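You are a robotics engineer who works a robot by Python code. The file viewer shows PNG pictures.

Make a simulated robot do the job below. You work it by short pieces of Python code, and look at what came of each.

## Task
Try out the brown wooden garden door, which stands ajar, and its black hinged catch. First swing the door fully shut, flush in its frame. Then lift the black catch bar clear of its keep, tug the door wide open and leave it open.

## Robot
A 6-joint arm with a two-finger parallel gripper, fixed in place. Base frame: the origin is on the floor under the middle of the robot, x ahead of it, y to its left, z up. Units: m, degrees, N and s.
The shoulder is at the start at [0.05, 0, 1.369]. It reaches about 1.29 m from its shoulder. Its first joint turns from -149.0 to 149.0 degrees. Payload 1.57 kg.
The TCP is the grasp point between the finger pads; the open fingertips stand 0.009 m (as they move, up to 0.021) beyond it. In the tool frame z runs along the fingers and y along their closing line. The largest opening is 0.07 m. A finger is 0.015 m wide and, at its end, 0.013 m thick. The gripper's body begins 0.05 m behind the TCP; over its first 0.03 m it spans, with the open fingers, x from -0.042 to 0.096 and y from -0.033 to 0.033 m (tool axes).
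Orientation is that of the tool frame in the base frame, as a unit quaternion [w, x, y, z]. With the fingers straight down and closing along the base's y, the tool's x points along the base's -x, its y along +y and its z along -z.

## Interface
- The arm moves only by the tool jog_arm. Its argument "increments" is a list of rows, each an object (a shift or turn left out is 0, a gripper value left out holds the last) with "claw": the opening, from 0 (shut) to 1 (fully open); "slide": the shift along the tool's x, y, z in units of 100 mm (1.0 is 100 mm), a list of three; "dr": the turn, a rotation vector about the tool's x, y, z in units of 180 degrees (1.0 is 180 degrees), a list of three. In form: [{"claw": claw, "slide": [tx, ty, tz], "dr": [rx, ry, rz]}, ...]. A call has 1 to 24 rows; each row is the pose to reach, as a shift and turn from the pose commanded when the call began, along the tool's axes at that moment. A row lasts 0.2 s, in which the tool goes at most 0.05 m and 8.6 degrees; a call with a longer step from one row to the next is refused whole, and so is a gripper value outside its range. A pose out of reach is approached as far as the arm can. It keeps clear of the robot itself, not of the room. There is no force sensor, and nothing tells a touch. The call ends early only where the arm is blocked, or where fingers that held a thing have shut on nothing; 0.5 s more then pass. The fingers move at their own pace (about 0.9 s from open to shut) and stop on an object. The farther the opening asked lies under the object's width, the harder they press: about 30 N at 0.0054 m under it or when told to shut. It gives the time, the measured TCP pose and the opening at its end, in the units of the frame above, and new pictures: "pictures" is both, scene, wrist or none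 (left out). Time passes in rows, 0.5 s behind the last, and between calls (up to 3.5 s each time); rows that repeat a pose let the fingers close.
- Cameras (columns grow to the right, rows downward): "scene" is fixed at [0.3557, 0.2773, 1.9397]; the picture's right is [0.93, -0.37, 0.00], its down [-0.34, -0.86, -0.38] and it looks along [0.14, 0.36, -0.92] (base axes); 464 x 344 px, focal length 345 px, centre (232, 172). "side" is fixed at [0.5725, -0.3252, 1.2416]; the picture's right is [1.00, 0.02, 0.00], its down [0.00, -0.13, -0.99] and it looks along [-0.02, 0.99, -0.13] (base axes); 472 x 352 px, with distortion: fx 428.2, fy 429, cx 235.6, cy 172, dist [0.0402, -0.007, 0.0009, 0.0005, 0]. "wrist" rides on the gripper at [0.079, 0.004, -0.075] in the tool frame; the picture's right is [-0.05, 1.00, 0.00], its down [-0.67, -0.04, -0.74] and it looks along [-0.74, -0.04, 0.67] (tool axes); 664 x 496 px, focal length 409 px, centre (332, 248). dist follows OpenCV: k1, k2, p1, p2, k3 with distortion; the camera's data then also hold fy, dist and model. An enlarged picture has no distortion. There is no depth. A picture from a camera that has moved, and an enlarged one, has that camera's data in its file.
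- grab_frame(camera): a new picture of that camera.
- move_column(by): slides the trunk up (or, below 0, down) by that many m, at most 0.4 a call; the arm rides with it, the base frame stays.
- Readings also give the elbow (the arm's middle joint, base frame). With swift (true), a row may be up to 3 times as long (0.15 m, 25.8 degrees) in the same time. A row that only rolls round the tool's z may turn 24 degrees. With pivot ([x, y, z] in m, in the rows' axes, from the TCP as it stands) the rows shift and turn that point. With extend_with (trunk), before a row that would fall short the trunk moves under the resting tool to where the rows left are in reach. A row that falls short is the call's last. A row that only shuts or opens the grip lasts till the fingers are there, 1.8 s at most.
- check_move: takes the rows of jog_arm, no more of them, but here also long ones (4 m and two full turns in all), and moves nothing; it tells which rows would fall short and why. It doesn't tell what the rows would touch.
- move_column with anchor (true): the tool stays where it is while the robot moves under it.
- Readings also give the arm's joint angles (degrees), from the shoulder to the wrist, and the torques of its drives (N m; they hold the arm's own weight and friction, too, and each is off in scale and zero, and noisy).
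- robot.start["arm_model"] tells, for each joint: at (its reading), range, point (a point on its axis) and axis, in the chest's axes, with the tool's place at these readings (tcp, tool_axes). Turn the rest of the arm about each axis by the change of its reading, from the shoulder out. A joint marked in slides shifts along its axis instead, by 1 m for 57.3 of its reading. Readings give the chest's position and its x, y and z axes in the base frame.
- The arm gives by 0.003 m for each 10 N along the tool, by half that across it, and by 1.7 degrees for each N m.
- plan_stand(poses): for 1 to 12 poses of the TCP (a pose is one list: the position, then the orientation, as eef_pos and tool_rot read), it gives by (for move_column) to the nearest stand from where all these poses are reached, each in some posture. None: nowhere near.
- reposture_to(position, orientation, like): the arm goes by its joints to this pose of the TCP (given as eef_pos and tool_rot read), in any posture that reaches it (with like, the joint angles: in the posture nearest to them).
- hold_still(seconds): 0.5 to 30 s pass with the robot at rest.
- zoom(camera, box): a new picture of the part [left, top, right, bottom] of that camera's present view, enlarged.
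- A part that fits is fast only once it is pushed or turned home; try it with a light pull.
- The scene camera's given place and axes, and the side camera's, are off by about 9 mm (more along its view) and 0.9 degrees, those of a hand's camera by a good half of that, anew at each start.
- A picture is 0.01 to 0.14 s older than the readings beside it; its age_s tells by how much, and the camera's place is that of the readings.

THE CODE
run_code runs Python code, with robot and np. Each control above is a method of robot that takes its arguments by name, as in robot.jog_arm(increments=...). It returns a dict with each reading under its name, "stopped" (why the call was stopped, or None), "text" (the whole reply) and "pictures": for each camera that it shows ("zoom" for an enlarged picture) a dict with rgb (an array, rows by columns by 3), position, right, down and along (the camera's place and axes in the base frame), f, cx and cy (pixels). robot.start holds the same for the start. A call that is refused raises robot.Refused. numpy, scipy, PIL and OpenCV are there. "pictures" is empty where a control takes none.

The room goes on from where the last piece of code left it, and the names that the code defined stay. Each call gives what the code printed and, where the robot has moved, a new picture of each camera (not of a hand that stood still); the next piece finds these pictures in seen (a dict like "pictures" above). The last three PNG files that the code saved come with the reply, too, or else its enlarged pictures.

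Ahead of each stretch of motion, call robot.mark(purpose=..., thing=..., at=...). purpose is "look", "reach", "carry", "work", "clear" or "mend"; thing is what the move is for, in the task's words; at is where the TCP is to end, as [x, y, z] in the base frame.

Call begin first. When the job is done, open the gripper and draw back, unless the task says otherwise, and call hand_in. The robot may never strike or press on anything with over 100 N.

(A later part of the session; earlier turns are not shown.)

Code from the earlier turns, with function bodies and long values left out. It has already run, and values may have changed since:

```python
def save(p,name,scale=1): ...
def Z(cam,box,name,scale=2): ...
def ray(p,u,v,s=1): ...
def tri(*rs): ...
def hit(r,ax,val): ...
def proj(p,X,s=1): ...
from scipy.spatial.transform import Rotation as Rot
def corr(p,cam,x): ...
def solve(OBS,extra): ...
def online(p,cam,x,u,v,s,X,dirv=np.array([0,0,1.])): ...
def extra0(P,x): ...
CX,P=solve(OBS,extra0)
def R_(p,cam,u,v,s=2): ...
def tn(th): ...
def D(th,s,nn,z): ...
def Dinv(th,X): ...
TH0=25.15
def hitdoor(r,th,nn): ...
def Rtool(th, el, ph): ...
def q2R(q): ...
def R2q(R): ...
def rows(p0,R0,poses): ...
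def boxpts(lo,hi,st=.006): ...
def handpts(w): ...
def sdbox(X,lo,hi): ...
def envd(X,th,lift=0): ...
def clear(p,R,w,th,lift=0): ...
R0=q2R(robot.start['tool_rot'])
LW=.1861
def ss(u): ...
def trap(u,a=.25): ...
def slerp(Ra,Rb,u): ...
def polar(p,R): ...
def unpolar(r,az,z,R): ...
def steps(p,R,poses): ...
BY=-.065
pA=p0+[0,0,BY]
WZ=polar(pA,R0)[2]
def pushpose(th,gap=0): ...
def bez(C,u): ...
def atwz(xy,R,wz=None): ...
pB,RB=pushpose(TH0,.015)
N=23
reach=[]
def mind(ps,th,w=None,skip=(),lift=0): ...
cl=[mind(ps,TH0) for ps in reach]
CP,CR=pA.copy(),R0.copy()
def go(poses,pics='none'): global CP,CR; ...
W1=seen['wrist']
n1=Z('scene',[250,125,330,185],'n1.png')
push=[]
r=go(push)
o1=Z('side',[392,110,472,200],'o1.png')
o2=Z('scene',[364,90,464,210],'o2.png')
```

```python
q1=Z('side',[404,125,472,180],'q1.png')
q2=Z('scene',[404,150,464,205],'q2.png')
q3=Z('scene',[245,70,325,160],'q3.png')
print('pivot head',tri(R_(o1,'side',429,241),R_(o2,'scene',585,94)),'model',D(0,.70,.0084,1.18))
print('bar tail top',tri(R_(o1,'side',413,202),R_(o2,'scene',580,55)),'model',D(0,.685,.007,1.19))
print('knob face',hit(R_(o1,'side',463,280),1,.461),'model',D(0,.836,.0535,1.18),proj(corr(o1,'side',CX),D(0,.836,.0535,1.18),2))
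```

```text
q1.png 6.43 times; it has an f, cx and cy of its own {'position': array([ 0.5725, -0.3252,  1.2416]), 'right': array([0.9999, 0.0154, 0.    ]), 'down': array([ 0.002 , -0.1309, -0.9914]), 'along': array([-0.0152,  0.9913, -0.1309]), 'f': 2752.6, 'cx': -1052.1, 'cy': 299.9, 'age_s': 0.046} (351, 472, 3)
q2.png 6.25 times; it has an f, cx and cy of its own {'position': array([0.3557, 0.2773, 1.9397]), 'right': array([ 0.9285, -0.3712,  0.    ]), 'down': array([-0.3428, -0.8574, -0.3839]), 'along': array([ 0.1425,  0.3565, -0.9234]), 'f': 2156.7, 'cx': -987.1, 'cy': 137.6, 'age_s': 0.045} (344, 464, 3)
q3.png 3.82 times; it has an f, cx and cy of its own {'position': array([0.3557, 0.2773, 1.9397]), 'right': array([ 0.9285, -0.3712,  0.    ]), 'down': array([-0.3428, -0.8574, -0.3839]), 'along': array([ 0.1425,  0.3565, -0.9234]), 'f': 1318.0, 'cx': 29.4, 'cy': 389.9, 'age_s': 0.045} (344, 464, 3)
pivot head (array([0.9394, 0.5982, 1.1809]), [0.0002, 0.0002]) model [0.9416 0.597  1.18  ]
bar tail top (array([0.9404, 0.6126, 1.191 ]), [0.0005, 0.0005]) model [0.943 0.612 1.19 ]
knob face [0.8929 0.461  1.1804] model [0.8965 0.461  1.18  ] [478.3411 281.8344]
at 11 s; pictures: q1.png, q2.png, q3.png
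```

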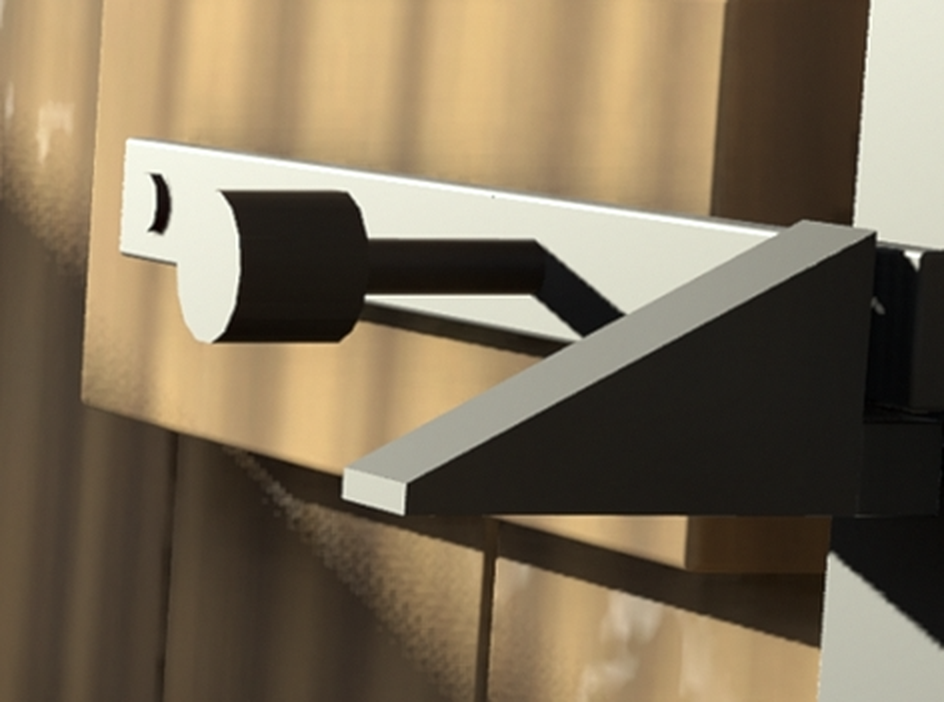

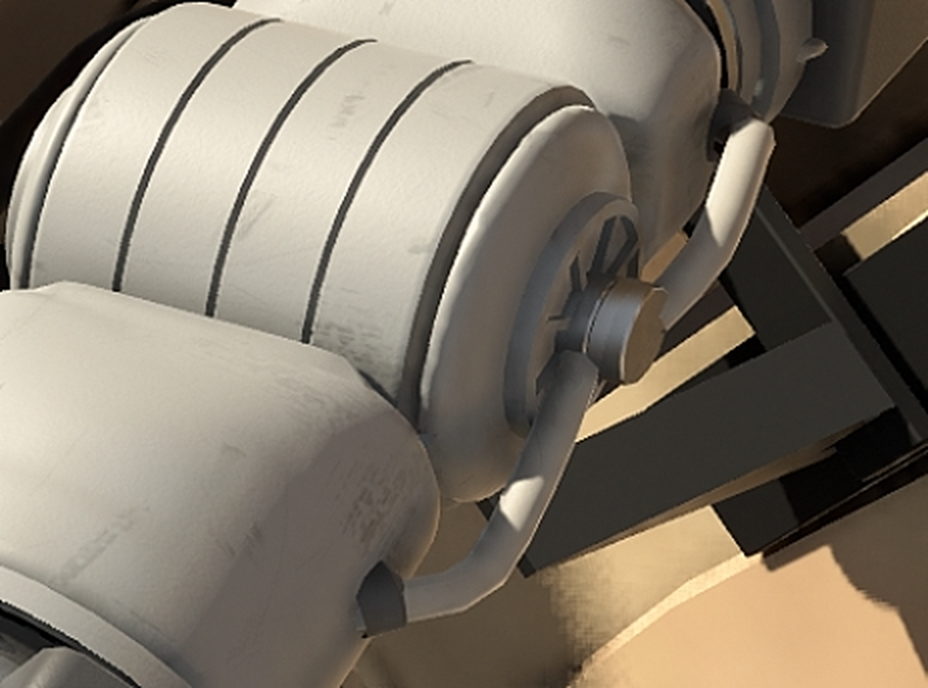

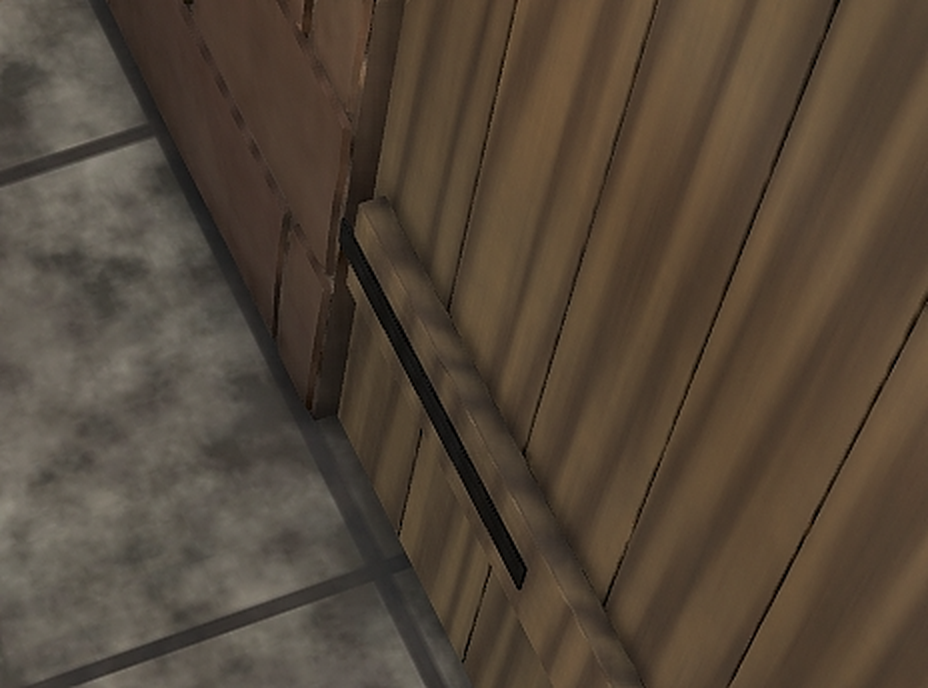

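```python
def fitH(X0,X1,th):
    Rm=Rot.from_euler('z',-th,degrees=True).as_matrix()[:2,:2];return np.linalg.solve(np.eye(2)-Rm,np.array(X1)-Rm@np.array(X0))
print(fitH([.9394,.5982],[.6449,.667],TH0),fitH([.8929,.4622],[.5462,.5628],TH0))
print('bar dir shut',hit(R_(o2,'scene',584,54),2,1.190),hit(R_(q2,'scene',920,414),2,1.190))
H=np.array([.947,1.298,0.])
KN=D(0,.836,.0445,1.1805);print(KN)
EL=23
def knobpose(back,KN=KN,el=EL):
    # TCP 'back' short of the knob along the fingers, wrist at the trunk's height
    ph=np.degrees(np.arcsin((WZ-KN[2])/(LW+back)/np.cos(np.radians(el))));R=Rtool(0,el,ph);return KN-back*R[:,2],R,ph
pP,RP,ph=knobpose(.04);print(pP,ph,knobpose(.002))
N=14;tr=[]
for n_ in range(1,N+1):
    u=trap(n_/N,.3);R=slerp(CR,RP,trap((n_-2)/(N-2),.3))
    tr.append((atwz(bez([CP[:2],(.905,.462),(.882,.44),pP[:2]],u),R),R,.72*np.clip((n_-4)/6,0,1)))
for ps in tr: print(ps[0],clear(ps[0],ps[1],ps[2]*.07,0))
for bk in(.03,.02,.01,.002): print(bk,clear(*knobpose(bk)[:2],.05,0))
print(steps(CP,CR,tr),robot.check_move(increments=rows(CP,CR,tr))['text'])
```

```text
[0.9464 1.2927] [0.945  1.2896]
bar dir shut [0.9437 0.6128 1.19  ] [0.9433 0.3642 1.19  ]
[0.9025 0.462  1.1805]
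[0.8869 0.4323 1.2023] 36.227005078374326 (array([0.9017, 0.4607, 1.1818]), array([[-0.9205,  0.    ,  0.3907],
       [ 0.275 ,  0.7104,  0.6479],
       [-0.2776,  0.7038, -0.6539]]), np.float64(45.26560099264219))
[0.9532 0.4668 1.2601] wall:33 door:-3 block:18 bar:50 knob:43 | arm wall:110 | r 0.838 az 29 wz 1.303 pitch 16
[0.9479 0.4662 1.2601] wall:38 door:2 block:18 bar:50 knob:43 | arm knob:115 | r 0.833 az 29 wz 1.303 pitch 16
[0.9395 0.4648 1.2588] wall:44 door:11 block:17 bar:49 knob:44 | arm knob:121 | r 0.825 az 29 wz 1.303 pitch 16
[0.9289 0.4624 1.2551] wall:46 door:21 block:15 bar:44 knob:44 | arm keep:129 | r 0.814 az 29 wz 1.303 pitch 16
[0.9177 0.4589 1.2491] wall:47 door:33 block:16 bar:34 knob:36 | arm keep:132 | r 0.804 az 28 wz 1.303 pitch 17
[0.9082 0.4549 1.2412] wall:48 keep:60 door:43 block:22 bar:28 knob:21 | arm keep:133 | r 0.796 az 27 wz 1.303 pitch 20
[0.9004 0.4507 1.2333] wall:48 keep:50 door:51 block:30 bar:24 knob:11 | arm keep:132 | r 0.792 az 26 wz 1.303 pitch 24
[0.8942 0.4463 1.226 ] wall:48 keep:41 door:59 block:38 bar:25 knob:7 | arm wall:129 | r 0.790 az 25 wz 1.303 pitch 28
[0.8898 0.4421 1.2192] wall:49 keep:31 block:43 bar:29 knob:7 | arm wall:121 | r 0.792 az 24 wz 1.303 pitch 33
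[0.8872 0.4382 1.2132] wall:49 keep:21 block:48 bar:34 knob:12 | arm wall:111 | r 0.797 az 23 wz 1.303 pitch 39
[0.8863 0.4353 1.208 ] wall:50 keep:16 block:49 bar:35 knob:16 | arm wall:98 | r 0.805 az 22 wz 1.303 pitch 44
[0.8864 0.4335 1.2047] wall:50 keep:12 block:50 bar:36 knob:18 | arm wall:88 | r 0.812 az 22 wz 1.303 pitch 48
[0.8867 0.4326 1.2028] wall:47 keep:10 block:50 bar:36 knob:19 | arm wall:81 | r 0.817 az 21 wz 1.303 pitch 50
[0.8869 0.4323 1.2023] wall:46 keep:10 block:50 bar:36 knob:20 | arm wall:79 | r 0.819 az 21 wz 1.303 pitch 51
0.03 wall:42 keep:11 block:46 bar:32 knob:15 | arm wall:75 | r 0.827 az 22 wz 1.303 pitch 51
0.02 wall:38 keep:13 block:42 bar:29 knob:13 | arm wall:71 | r 0.835 az 22 wz 1.303 pitch 51
0.01 wall:34 keep:16 door:59 block:38 bar:25 knob:13 | arm wall:67 | r 0.843 az 23 wz 1.303 pitch 51
0.002 wall:31 keep:21 door:56 block:35 bar:21 knob:13 | arm wall:64 | r 0.850 az 24 wz 1.303 pitch 52
(np.float64(0.0132), np.float64(5.12)) every row is in reach
at 11 s; pictures: scene, wrist, side
```

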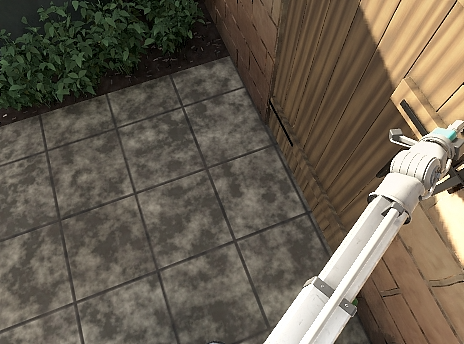

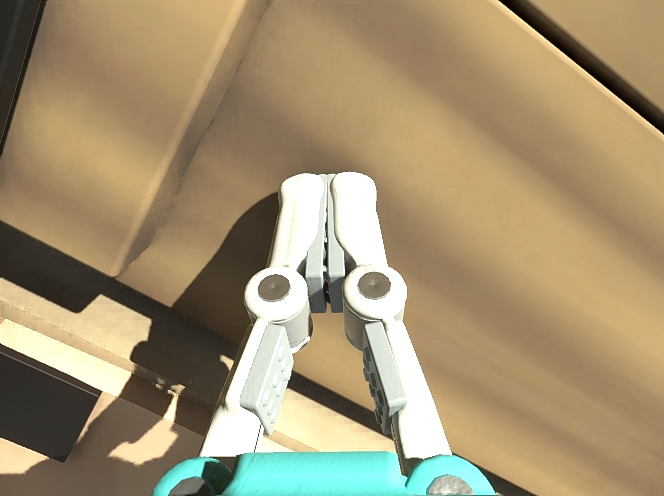

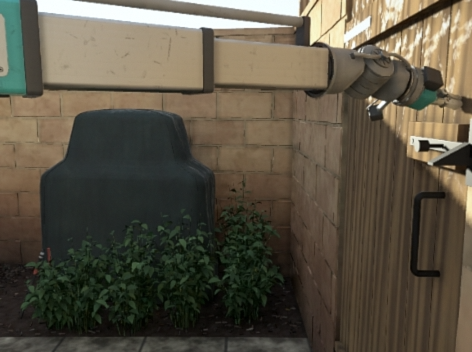

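```python
pP,RP,ph=knobpose(.03)
N=13;tr=[]
for n_ in range(1,N+1):
    u=trap(n_/N,.3);R=slerp(CR,RP,trap((n_-2)/(N-2),.3))
    tr.append((atwz(bez([CP[:2],(.895,.458),(.872,.436),pP[:2]],u),R),R,.63*np.clip((n_-4)/6,0,1)))
cl=[mind(ps,0) for ps in tr];print(np.round(cl,3),steps(CP,CR,tr))
assert min(cl[3:])>.01
robot.mark(purpose='reach',thing='black catch bar',at=[float(v) for v in knobpose(.002)[0]])
r=go(tr)
s1=Z('side',[392,100,472,180],'s1.png')
s2=Z('scene',[384,130,464,205],'s2.png')
s3=Z('wrist',[130,0,530,300],'s3.png',1.5)
```

```text
[-0.002  0.005  0.016  0.02   0.024  0.017  0.009  0.006  0.007  0.01
  0.011  0.011  0.012] (np.float64(0.0155), np.float64(5.6))
Traceback (most recent call last):
  File "code17", line 8, in <module>
    assert min(cl[3:])>.01
           ^^^^^^^^^^^^^^^
AssertionError
at 11 s; pictures: none, as the robot has not moved
```

```python
for ps in tr[5:10]: print(ps[0],clear(ps[0],ps[1],ps[2]*.07,0))
def mk(c1,c2,lag,op0,N=14):
    T=[]
    for n_ in range(1,N+1):
        u=trap(n_/N,.3);R=slerp(CR,RP,trap((n_-lag)/(N-lag),.3))
        T.append((atwz(bez([CP[:2],c1,c2,pP[:2]],u),R),R,.63*np.clip((n_-op0)/5,0,1)))
    return T
for args in [((.90,.458),(.878,.425),3,5),((.905,.455),(.88,.42),3,6),((.905,.455),(.88,.42),4,7),((.90,.455),(.878,.415),3,7)]:
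    T=mk(*args);print(args,np.round([mind(ps,0) for ps in T],3),steps(CP,CR,T))
```

```text
[0.8973 0.4507 1.237 ] wall:51 keep:59 door:54 block:33 bar:33 knob:17 | arm keep:138 | r 0.786 az 27 wz 1.303 pitch 21
[0.8901 0.4467 1.2281] wall:53 keep:49 block:41 bar:30 knob:9 | arm keep:136 | r 0.784 az 26 wz 1.303 pitch 26
[0.8858 0.4434 1.2197] wall:54 keep:40 block:46 bar:32 knob:6 | arm wall:131 | r 0.786 az 25 wz 1.303 pitch 31
[0.8844 0.4409 1.2122] wall:54 keep:30 block:49 bar:35 knob:7 | arm wall:118 | r 0.793 az 24 wz 1.303 pitch 37
[0.8856 0.4399 1.2055] wall:53 keep:21 block:49 bar:35 knob:10 | arm wall:102 | r 0.804 az 23 wz 1.303 pitch 43
((0.9, 0.458), (0.878, 0.425), 3, 5) [-0.003  0.003  0.012  0.019  0.024  0.026  0.019  0.014  0.011  0.012
  0.012  0.012  0.012  0.012] (np.float64(0.0136), np.float64(5.6))
((0.905, 0.455), (0.88, 0.42), 3, 6) [-0.003  0.002  0.011  0.018  0.022  0.025  0.022  0.016  0.013  0.011
  0.013  0.012  0.012  0.012] (np.float64(0.0134), np.float64(5.6))
((0.905, 0.455), (0.88, 0.42), 4, 7) [-0.003  0.002  0.011  0.02   0.025  0.029  0.031  0.021  0.015  0.01
  0.009  0.012  0.012  0.012] (np.float64(0.013), np.float64(6.16))
((0.9, 0.455), (0.878, 0.415), 3, 7) [-0.003  0.003  0.012  0.019  0.024  0.027  0.025  0.018  0.014  0.01
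  0.01   0.013  0.012  0.012] (np.float64(0.0141), np.float64(5.6))
at 11 s; pictures: none, as the robot has not moved
```

```python
tr=mk((.90,.457),(.879,.423),3,5)
robot.mark(purpose='reach',thing='black catch bar',at=[float(v) for v in knobpose(.002)[0]])
r=go(tr)
s1=Z('side',[392,100,472,180],'s1.png')
s2=Z('scene',[384,130,464,205],'s2.png')
s3=Z('wrist',[130,0,530,300],'s3.png',1.5)
```

```text
time: 14.2
eef_pos: [0.8919, 0.4417, 1.1983]
tool_rot: [0.178, 0.089, 0.882, 0.428]
width: 0.0445
joint angles: [-21.7, 0.0, 10.0, 9.9, 42.9, -50.9, 17.3]
joint torques: [0.19, 0.01, -0.46, -0.52, 0.75, 0.51, 0.02]
elbow: [0.7247, 0.2724, 1.3053]
joints allow a turn about the tool's z of: [150.0, -190.0]
trunk travel left (down, up): [-0.799, 0.171]
chest position: [0.0006, -0.0003, 1.3038]
chest axes: [[1.0, 0.0, -0.0003], [0.0, 1.0, 0.0], [0.0003, 0.0, 1.0]]
stopped None err [0.0011 0.0014 0.0007] [0.0857 0.0516 0.2515]
s1.png 4.42 times; it has an f, cx and cy of its own {'position': array([ 0.5725, -0.3252,  1.2416]), 'right': array([0.9999, 0.0154, 0.    ]), 'down': array([ 0.002 , -0.1309, -0.9914]), 'along': array([-0.0152,  0.9913, -0.1309]), 'f': 1891.5, 'cx': -593.1, 'cy': 315.8, 'age_s': 0.039} (351, 472, 3)
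s2.png 4.59 times; it has an f, cx and cy of its own {'position': array([0.3557, 0.2773, 1.9397]), 'right': array([ 0.9285, -0.3712,  0.    ]), 'down': array([-0.3428, -0.8574, -0.3839]), 'along': array([ 0.1425,  0.3565, -0.9234]), 'f': 1581.6, 'cx': -600.1, 'cy': 192.6, 'age_s': 0.038} (344, 464, 3)
s3.png 1.65 times; it has an f, cx and cy of its own {'position': array([0.7908, 0.4145, 1.2249]), 'right': array([0.0513, 0.5987, 0.7994]), 'down': array([ 0.3231, -0.7673,  0.554 ]), 'along': array([ 0.945 ,  0.2298, -0.2327]), 'f': 676.6, 'cx': 335.3, 'cy': 410.0, 'age_s': 0.029} (496, 664, 3)
at 14 s; pictures: scene, wrist, side, s1.png, s2.png, s3.png
```

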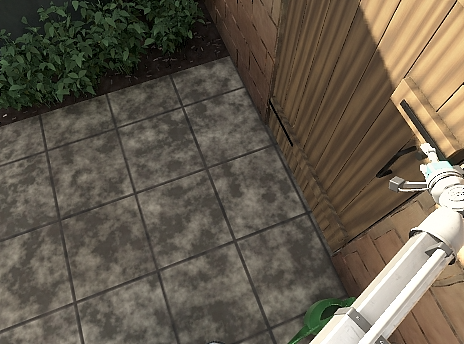

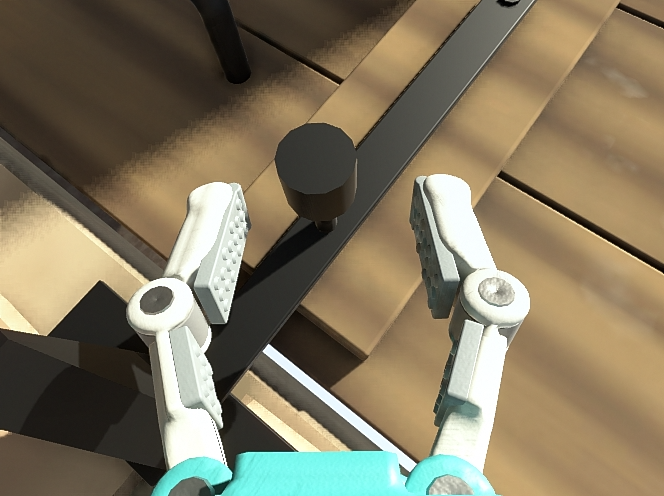

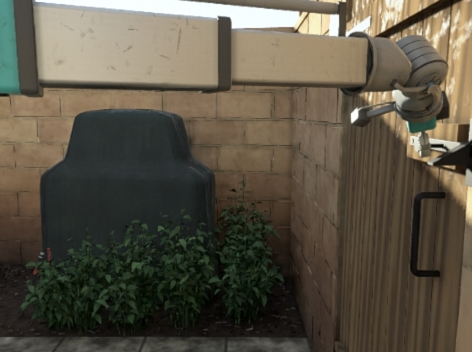

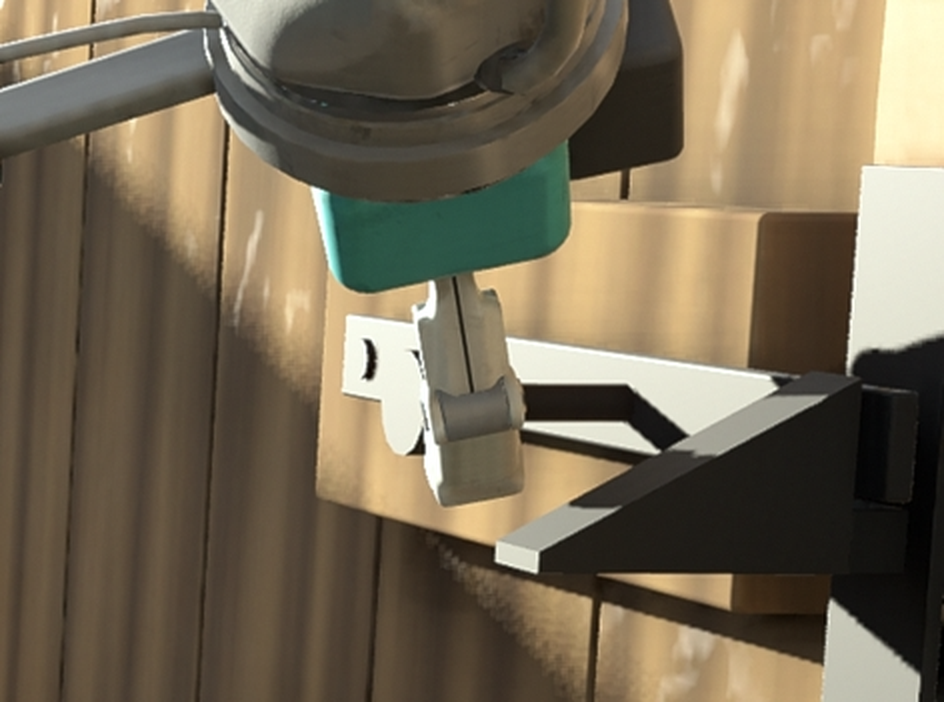

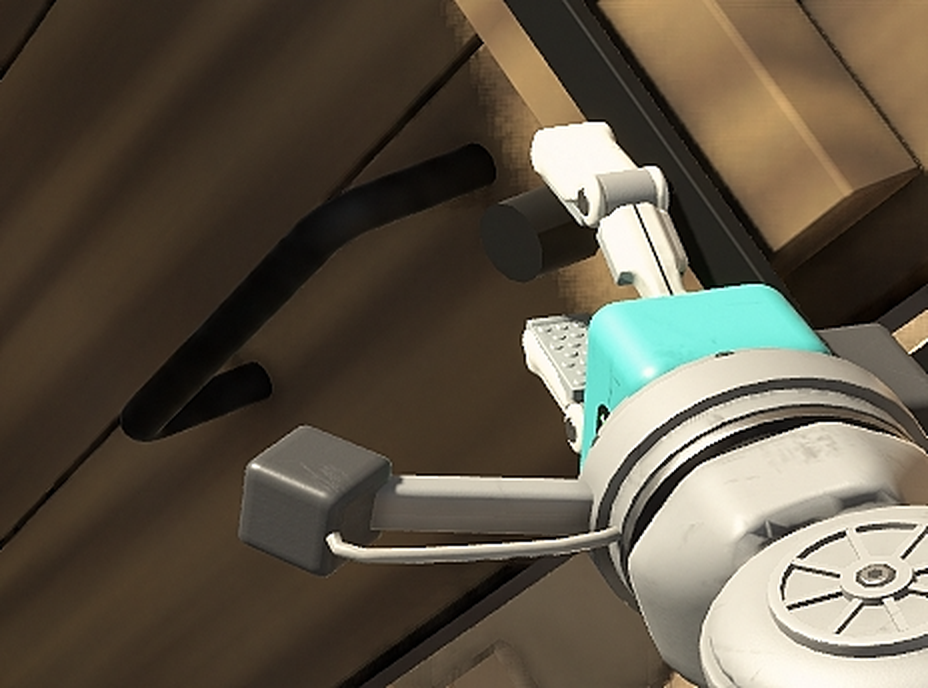

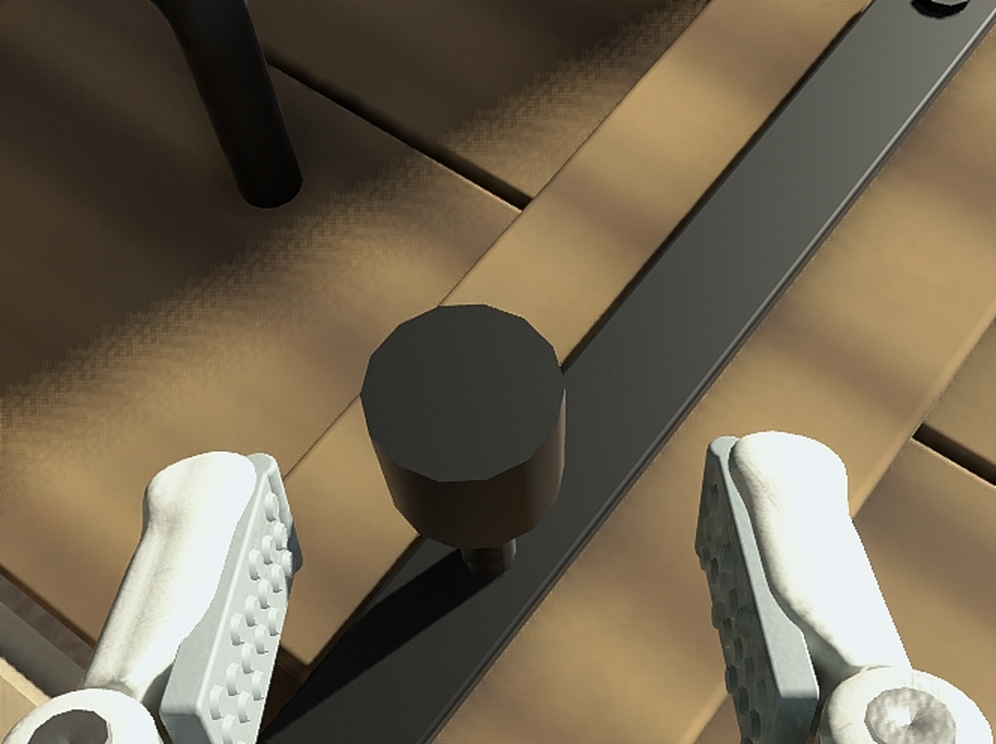

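```python
kf,err=tri(R_(s2,'scene',511,243),R_(o1,'side',463,280));print('knob face',kf,err)
for sc in(0,.5,1):
    cx=CX.copy();cx[12:]*=sc
    pw=corr(s3,'wrist',cx);pm=np.array(r['eef_pos']);Rm=q2R(r['tool_rot'])
    print(sc,proj(pw,kf,1.5),hit(ray(pw,463,393,1.5),0,kf[0]),'tips',proj(pw,pm+Rm@[.007,.0222,.017],1.5),proj(pw,pm+Rm@[.007,-.0222,.017],1.5))
print('blk_t shut',hit(R_(s2,'scene',852,193),2,P['blk_t'][2]),tri(R_(s2,'scene',852,193),R_(s1,'side',760,214)))
print('handle low',tri(R_(s2,'scene',143,423),ray(corr(seen['side'],'side',CX),414,271)))
```

```text
knob face [0.8934 0.4622 1.1803] [0.0, 0.0]
0 [487.2526 373.8474] [0.8934 0.4585 1.1796] tips [699.6103 426.0663] [305.2637 443.3326]
0.5 [482.7359 388.5332] [0.8934 0.4604 1.1789] tips [701.4351 443.1055] [294.9514 460.3467]
1 [477.8494 403.9748] [0.8934 0.4623 1.1782] tips [703.2967 461.1008] [283.8784 478.2921]
blk_t shut [0.9511 0.4332 1.2203] (array([0.9505, 0.4332, 1.2206]), [0.0003, 0.0003])
handle low (array([0.9257, 0.5126, 0.921 ]), [0.0007, 0.0007])
at 14 s; pictures: none, as the robot has not moved
```

```python
KC=np.array([.9028,.4602,1.179])
pG,RG,phG=knobpose(.001,KC)
N=5;ap=[]
for n_ in range(1,N+1):
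    u=trap(n_/N,.3);R=slerp(CR,RG,u);ap.append((atwz((1-u)*CP[:2]+u*pG[:2],R),R,.63))
ap+=[(pG,RG,.26)]
print(phG,np.round([mind(ps,0) for ps in ap[:-1]],3))
robot.mark(purpose='reach',thing='black catch bar',at=[float(v) for v in pG])
r=go(ap)
s1=Z('side',[392,100,472,180],'s1.png')
s2=Z('scene',[384,130,464,205],'s2.png')
```

```text
46.29304575610068 [0.011 0.009 0.008 0.008 0.008]
time: 16.5
eef_pos: [0.903, 0.4596, 1.1808]
tool_rot: [0.185, 0.075, 0.909, 0.366]
width: 0.0212
joint angles: [-23.6, 0.0, 10.7, 10.5, 32.8, -52.2, 21.5]
joint torques: [-0.32, 0.01, 0.86, 1.06, 0.68, 0.94, 0.03]
elbow: [0.7361, 0.3023, 1.3038]
joints allow a turn about the tool's z of: [150.0, -190.0]
trunk travel left (down, up): [-0.799, 0.171]
chest position: [0.0005, -0.0002, 1.3038]
chest axes: [[1.0, 0.0, -0.0002], [0.0, 1.0, -0.0001], [0.0002, 0.0001, 1.0]]
stopped None err [0.0006 0.     0.0011] [-0.1332 -0.0289  0.1144]
s1.png 4.42 times; it has an f, cx and cy of its own {'position': array([ 0.5725, -0.3252,  1.2416]), 'right': array([0.9999, 0.0154, 0.    ]), 'down': array([ 0.002 , -0.1309, -0.9914]), 'along': array([-0.0152,  0.9913, -0.1309]), 'f': 1891.5, 'cx': -593.1, 'cy': 315.8, 'age_s': 0.033} (351, 472, 3)
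s2.png 4.59 times; it has an f, cx and cy of its own {'position': array([0.3557, 0.2773, 1.9397]), 'right': array([ 0.9285, -0.3712,  0.    ]), 'down': array([-0.3428, -0.8574, -0.3839]), 'along': array([ 0.1425,  0.3565, -0.9234]), 'f': 1581.6, 'cx': -600.1, 'cy': 192.6, 'age_s': 0.032} (344, 464, 3)
at 17 s; pictures: scene, wrist, side, s1.png, s2.png
```

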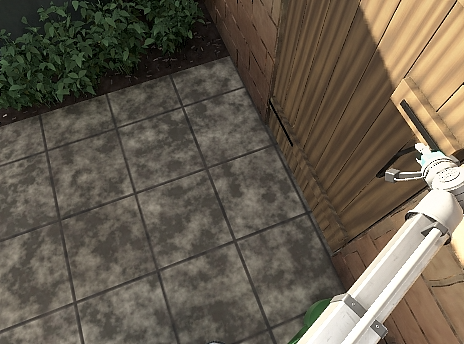

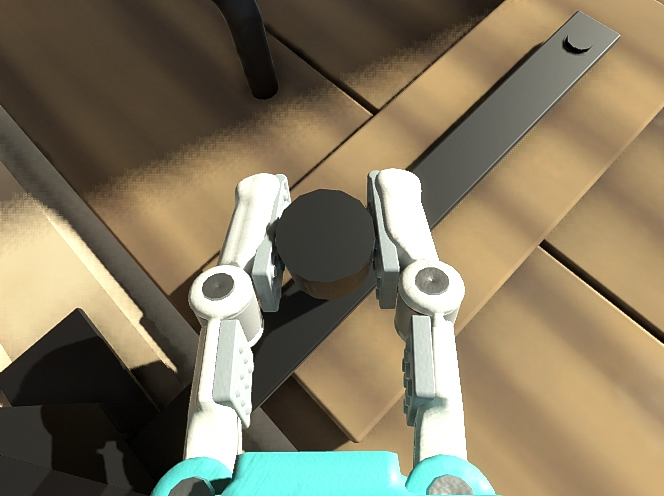

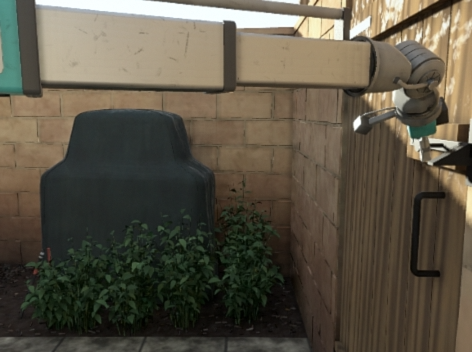

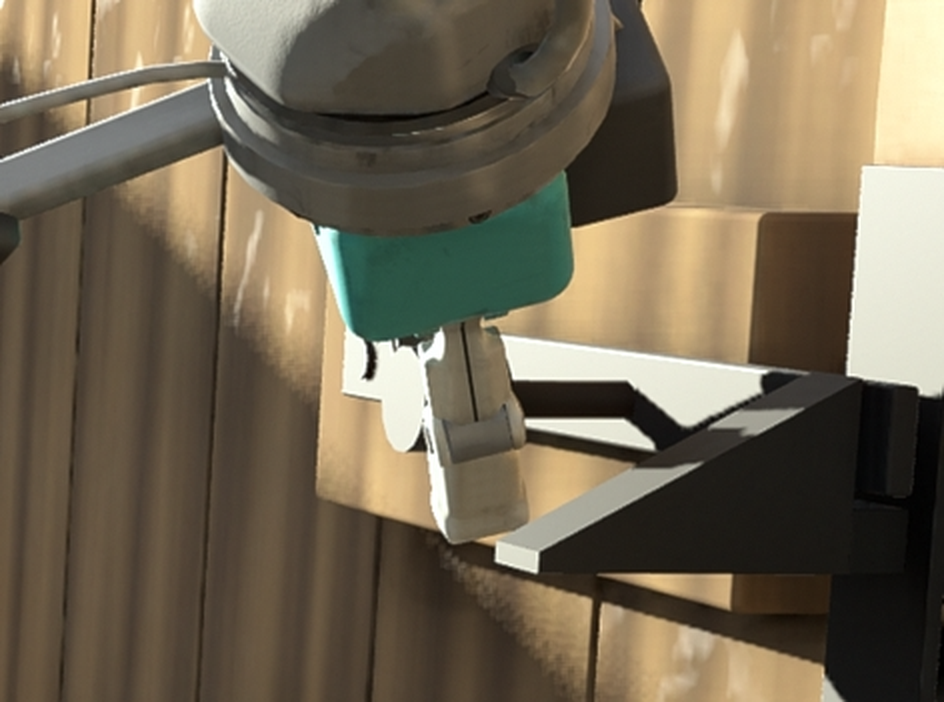

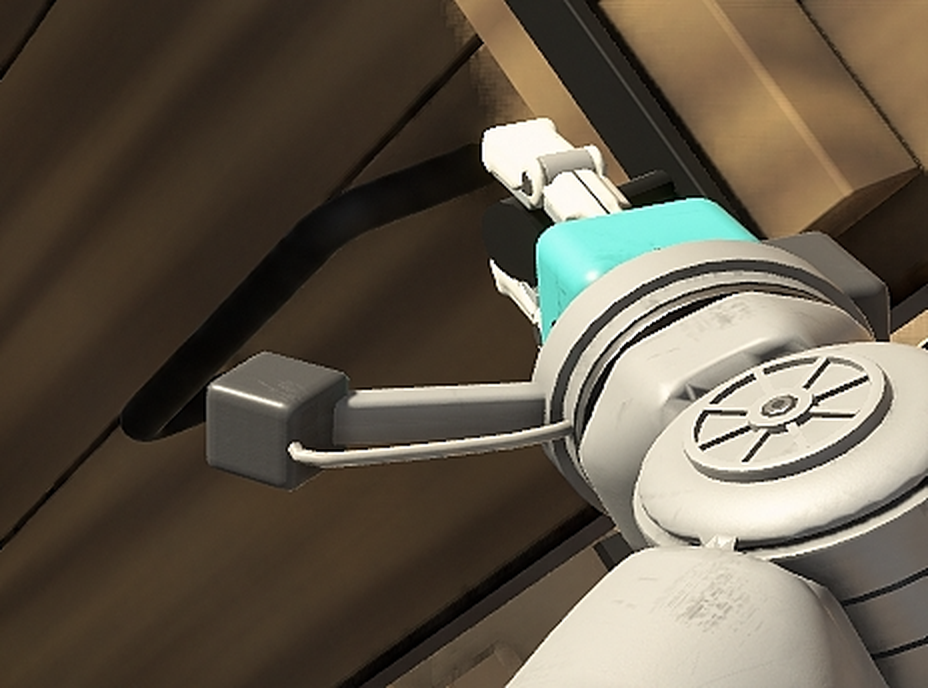

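```python
LIFT=.024
robot.mark(purpose='work',thing='black catch bar',at=[float(v) for v in CP+[0,0,LIFT]])
r=robot.move_column(by=LIFT);CP=CP+[0,0,LIFT];WZ+=LIFT
print(r['text'],r['stopped'],np.array(r['eef_pos'])-CP,np.degrees(Rot.from_matrix(CR.T@q2R(r['tool_rot'])).as_rotvec()))
s1=Z('side',[392,100,472,180],'s1.png')
```

```text
time: 17.3
eef_pos: [0.9018, 0.4614, 1.2052]
tool_rot: [0.184, 0.073, 0.91, 0.365]
width: 0.0212
joint angles: [-23.7, 0.0, 10.7, 10.6, 32.5, -52.3, 21.6]
joint torques: [1.92, -0.01, 0.44, 0.37, 0.76, 1.23, -0.01]
elbow: [0.7395, 0.3037, 1.3285]
trunk travel left (down, up): [-0.823, 0.147]
chest position: [0.0007, -0.0006, 1.3289]
chest axes: [[1.0, 0.0, -0.0002], [0.0, 1.0, -0.0002], [0.0002, 0.0002, 1.0]] None [-0.0006  0.0018  0.0015] [-0.021   0.1716 -0.0819]
s1.png 4.42 times; it has an f, cx and cy of its own {'position': array([ 0.5725, -0.3252,  1.2416]), 'right': array([0.9999, 0.0154, 0.    ]), 'down': array([ 0.002 , -0.1309, -0.9914]), 'along': array([-0.0152,  0.9913, -0.1309]), 'f': 1891.5, 'cx': -593.1, 'cy': 315.8, 'age_s': 0.032} (351, 472, 3)
at 17 s; pictures: scene, wrist, side, s1.png
```

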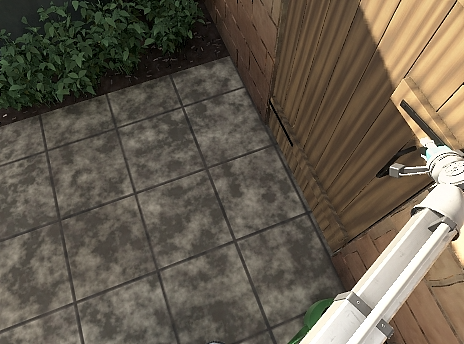

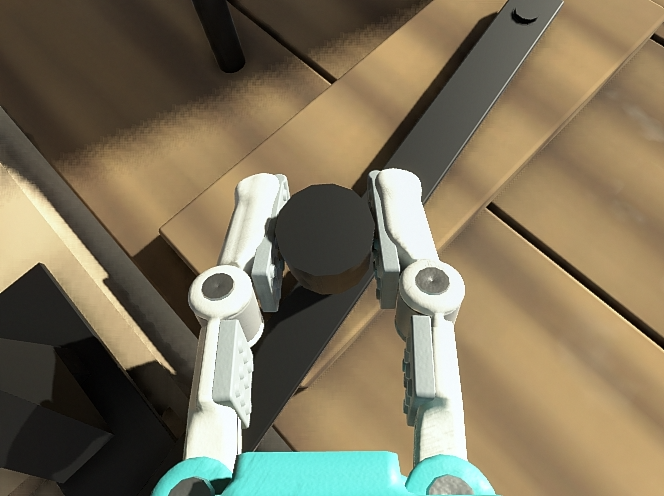

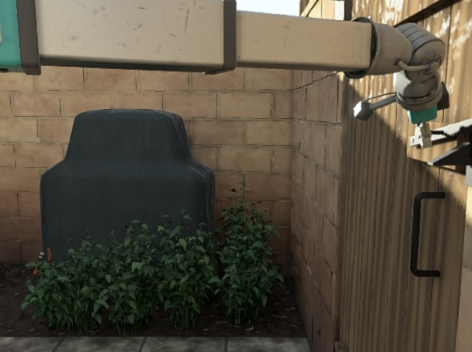

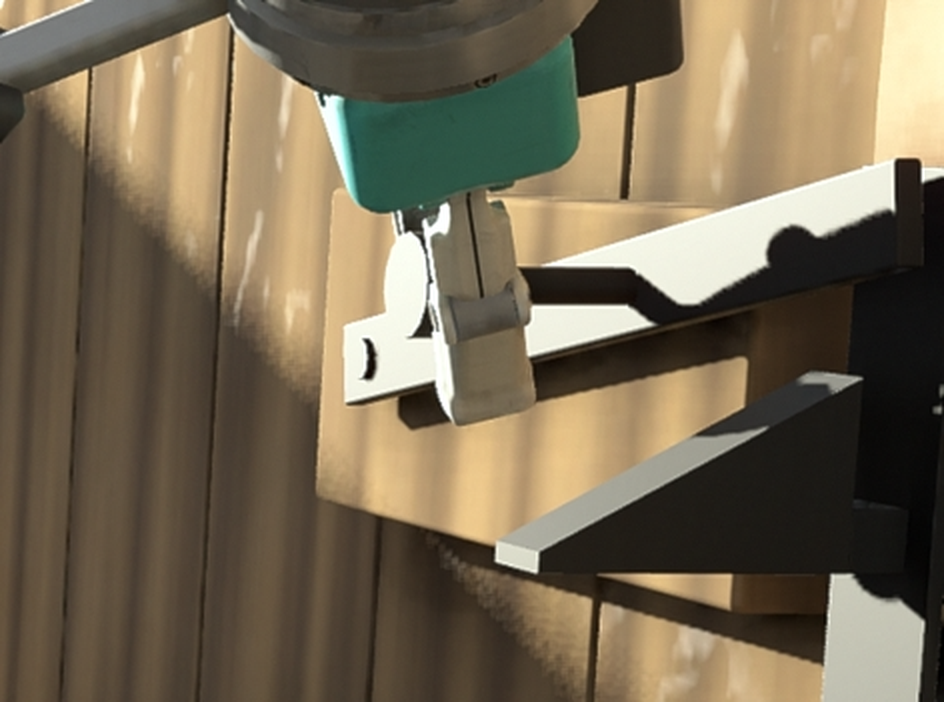

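```python
prs=[((.8934,.4622),(.5462,.5628)),((.9394,.5982),(.6449,.667)),((.9508,.4332),(.5856,.5112)),((.9257,.5126),(.5942,.5967)),((.9437,.6128),(.6547,.6789))]
for th in(24.9,25.0,25.1): hs=np.array([fitH(*p_,th) for p_ in prs]);print(th,hs.mean(0),hs.std(0))
print('strap end',hit(R_(q3,'scene',343,222),0,.949),'door hinge edge',hit(R_(q3,'scene',404,0),0,.972),hit(R_(q3,'scene',338,412),0,.972))
HC=np.array([.947,1.293,0])
pL,RL=CP.copy(),CR.copy()
def swing(th,dp=np.zeros(3)):
    Q=Rot.from_euler('z',-th,degrees=True).as_matrix();return HC+Q@(pL+dp-HC),Q@RL
for th in(2,5,10,20,35,50,60,68,70,71,72): print(th,swing(th)[0],clear(*swing(th),.022,th,10))
print(robot.check_move(increments=rows(CP,CR,[swing(t_) for t_ in np.linspace(3,72,24)]))['text'])
```

```text
24.9 [0.9479 1.3007] [0.0018 0.0024]
25.0 [0.9472 1.2976] [0.0018 0.0024]
25.1 [0.9465 1.2946] [0.0018 0.0025]
strap end [0.949  1.294  0.3045] door hinge edge [0.972  1.2964 0.5368] [0.972  1.2956 0.0218]
2 [0.8733 0.4616 1.2037] keep:52 door:54 block:33 bar:19 knob:-4 | arm bar:91 | r 0.823 az 25 wz 1.327 pitch 51
5 [0.8299 0.4666 1.2037] door:54 block:33 bar:19 knob:-4 | arm bar:91 | r 0.782 az 27 wz 1.327 pitch 48
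10 [0.7584 0.48   1.2037] door:53 block:32 bar:18 knob:-4 | arm bar:91 | r 0.722 az 31 wz 1.327 pitch 44
20 [0.62   0.5251 1.2037] door:53 block:32 bar:18 knob:-4 | arm bar:90 | r 0.637 az 44 wz 1.327 pitch 42
35 [0.4324 0.6359 1.2037] door:51 block:30 bar:16 knob:-4 | arm bar:89 | r 0.634 az 66 wz 1.327 pitch 57
50 [0.2799 0.7914 1.2037] door:50 block:29 bar:16 knob:-3 | arm bar:77 | r 0.777 az 83 wz 1.327 pitch 79
60 [0.2029 0.9149 1.2037] door:50 block:29 bar:15 knob:-2 | arm bar:64 | r 0.919 az 89 wz 1.327 pitch 91
68 [0.1575 1.0221 1.2037] door:50 block:29 bar:15 knob:-2 | arm bar:55 | r 1.046 az 92 wz 1.327 pitch 98
70 [0.1486 1.0498 1.2037] door:50 block:29 bar:15 knob:-2 | arm door:53 | r 1.078 az 92 wz 1.327 pitch 100
71 [0.1445 1.0638 1.2037] door:50 block:29 bar:15 knob:-2 | arm door:51 | r 1.095 az 92 wz 1.327 pitch 101
72 [0.1406 1.0779 1.2037] door:50 block:29 bar:15 knob:-2 | arm door:48 | r 1.111 az 92 wz 1.327 pitch 102
every row is in reach
at 17 s; pictures: scene, wrist, side
```

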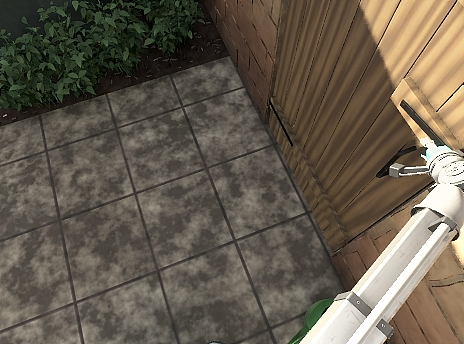

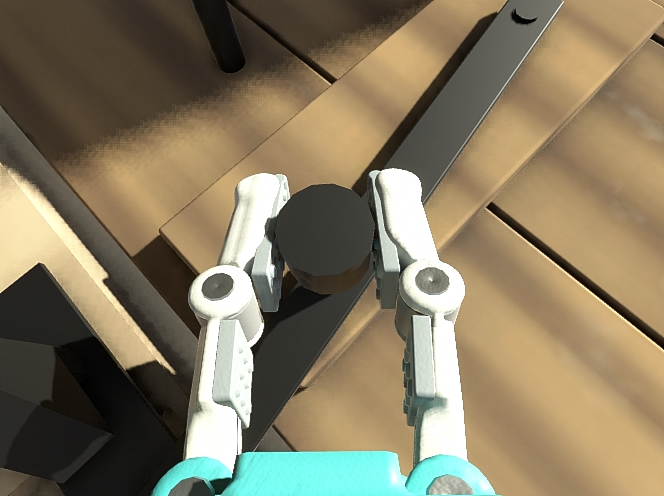

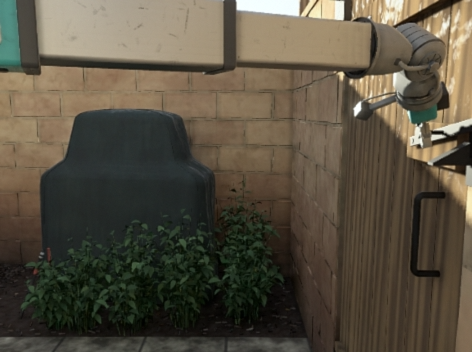

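```python
H=np.array([.947,1.296,0]);HC=np.array([.947,1.295,0])
DPL=np.array([0,.001,0])
N=20
pull=[swing(40*trap(n_/N,.27),DPL*min(1,n_/3)) for n_ in range(1,N+1)]
print(steps(CP,CR,pull))
robot.mark(purpose='work',thing='garden door',at=[float(v) for v in swing(71,DPL)[0]])
r=go(pull)
```

```text
(np.float64(0.04), np.float64(2.74))
time: 21.6
eef_pos: [0.376, 0.6844, 1.2038]
tool_rot: [0.297, 0.382, 0.829, 0.28]
width: 0.0212
joint angles: [-73.1, 0.0, 5.5, 5.3, -42.3, -64.2, 132.7]
joint torques: [-0.35, 0.01, 0.98, 1.04, -1.01, 0.54, -0.12]
elbow: [0.2121, 0.5441, 1.3264]
joints allow a turn about the tool's z of: [40.0, -300.0]
trunk travel left (down, up): [-0.823, 0.147]
chest position: [-0.0002, -0.0005, 1.3278]
chest axes: [[1.0, 0.0, 0.0001], [0.0, 1.0, -0.0001], [-0.0001, 0.0001, 1.0]]
stopped None err [-0.0005 -0.      0.0001] [0.0538 0.1309 0.1959]
at 22 s; pictures: scene, wrist, side
```

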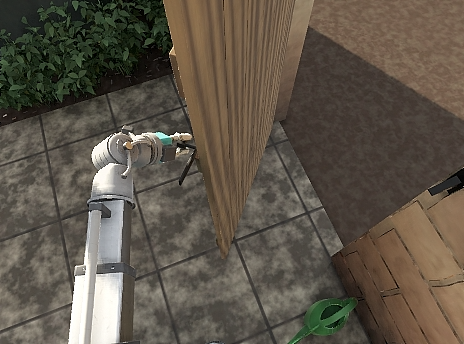

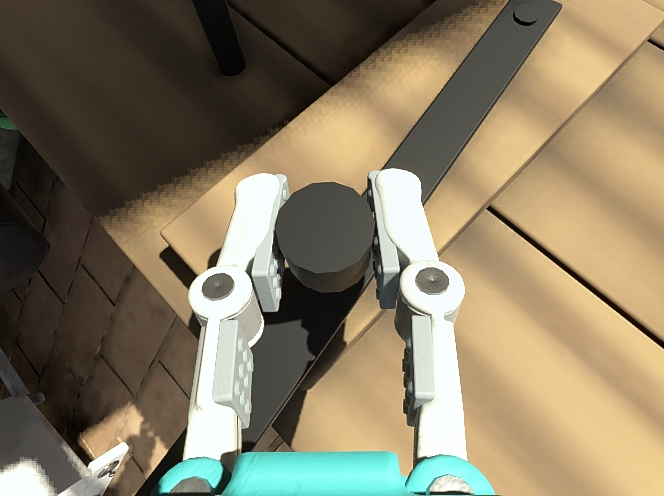

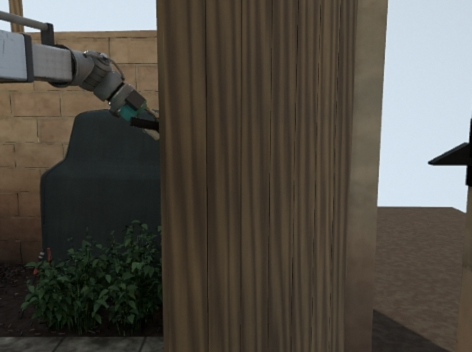

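```python
N=17;THE=71.3
pull=[swing(40+(THE-40)*trap(n_/N,.3),DPL) for n_ in range(1,N+1)]
print(steps(CP,CR,pull))
robot.mark(purpose='work',thing='garden door',at=[float(v) for v in pull[-1][0]])
r=go(pull)
u1=Z('scene',[0,0,240,180],'u1.png')
u2=Z('side',[40,40,200,160],'u2.png')
```

```text
(np.float64(0.0384), np.float64(2.63))
time: 25.4
eef_pos: [0.1448, 1.0714, 1.2033]
tool_rot: [0.362, 0.592, 0.694, 0.19]
width: 0.0212
joint angles: [-92.2, 0.0, 17.9, 17.8, -47.3, -101.0, 168.2]
joint torques: [-8.06, 0.06, -1.27, -1.33, -0.6, -0.49, 0.0]
elbow: [0.0131, 1.0037, 1.3273]
joints allow a turn about the tool's z of: [0.0, -340.0]
trunk travel left (down, up): [-0.823, 0.147]
chest position: [0.0012, 0.0006, 1.3276]
chest axes: [[1.0, 0.0, -0.0007], [0.0, 1.0, -0.0006], [0.0007, 0.0006, 1.0]]
stopped None err [ 0.0025  0.0017 -0.0004] [-0.0226  0.0644  0.3312]
u1.png 1.91 times; it has an f, cx and cy of its own {'position': array([0.3557, 0.2773, 1.9397]), 'right': array([ 0.9285, -0.3712,  0.    ]), 'down': array([-0.3428, -0.8574, -0.3839]), 'along': array([ 0.1425,  0.3565, -0.9234]), 'f': 659.0, 'cx': 443.4, 'cy': 328.7, 'age_s': 0.044} (344, 464, 3)
u2.png 2.94 times; it has an f, cx and cy of its own {'position': array([ 0.5725, -0.3252,  1.2416]), 'right': array([0.9999, 0.0154, 0.    ]), 'down': array([ 0.002 , -0.1309, -0.9914]), 'along': array([-0.0152,  0.9913, -0.1309]), 'f': 1258.0, 'cx': 573.3, 'cy': 385.9, 'age_s': 0.045} (351, 472, 3)
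at 25 s; pictures: scene, wrist, side, u1.png, u2.png
```

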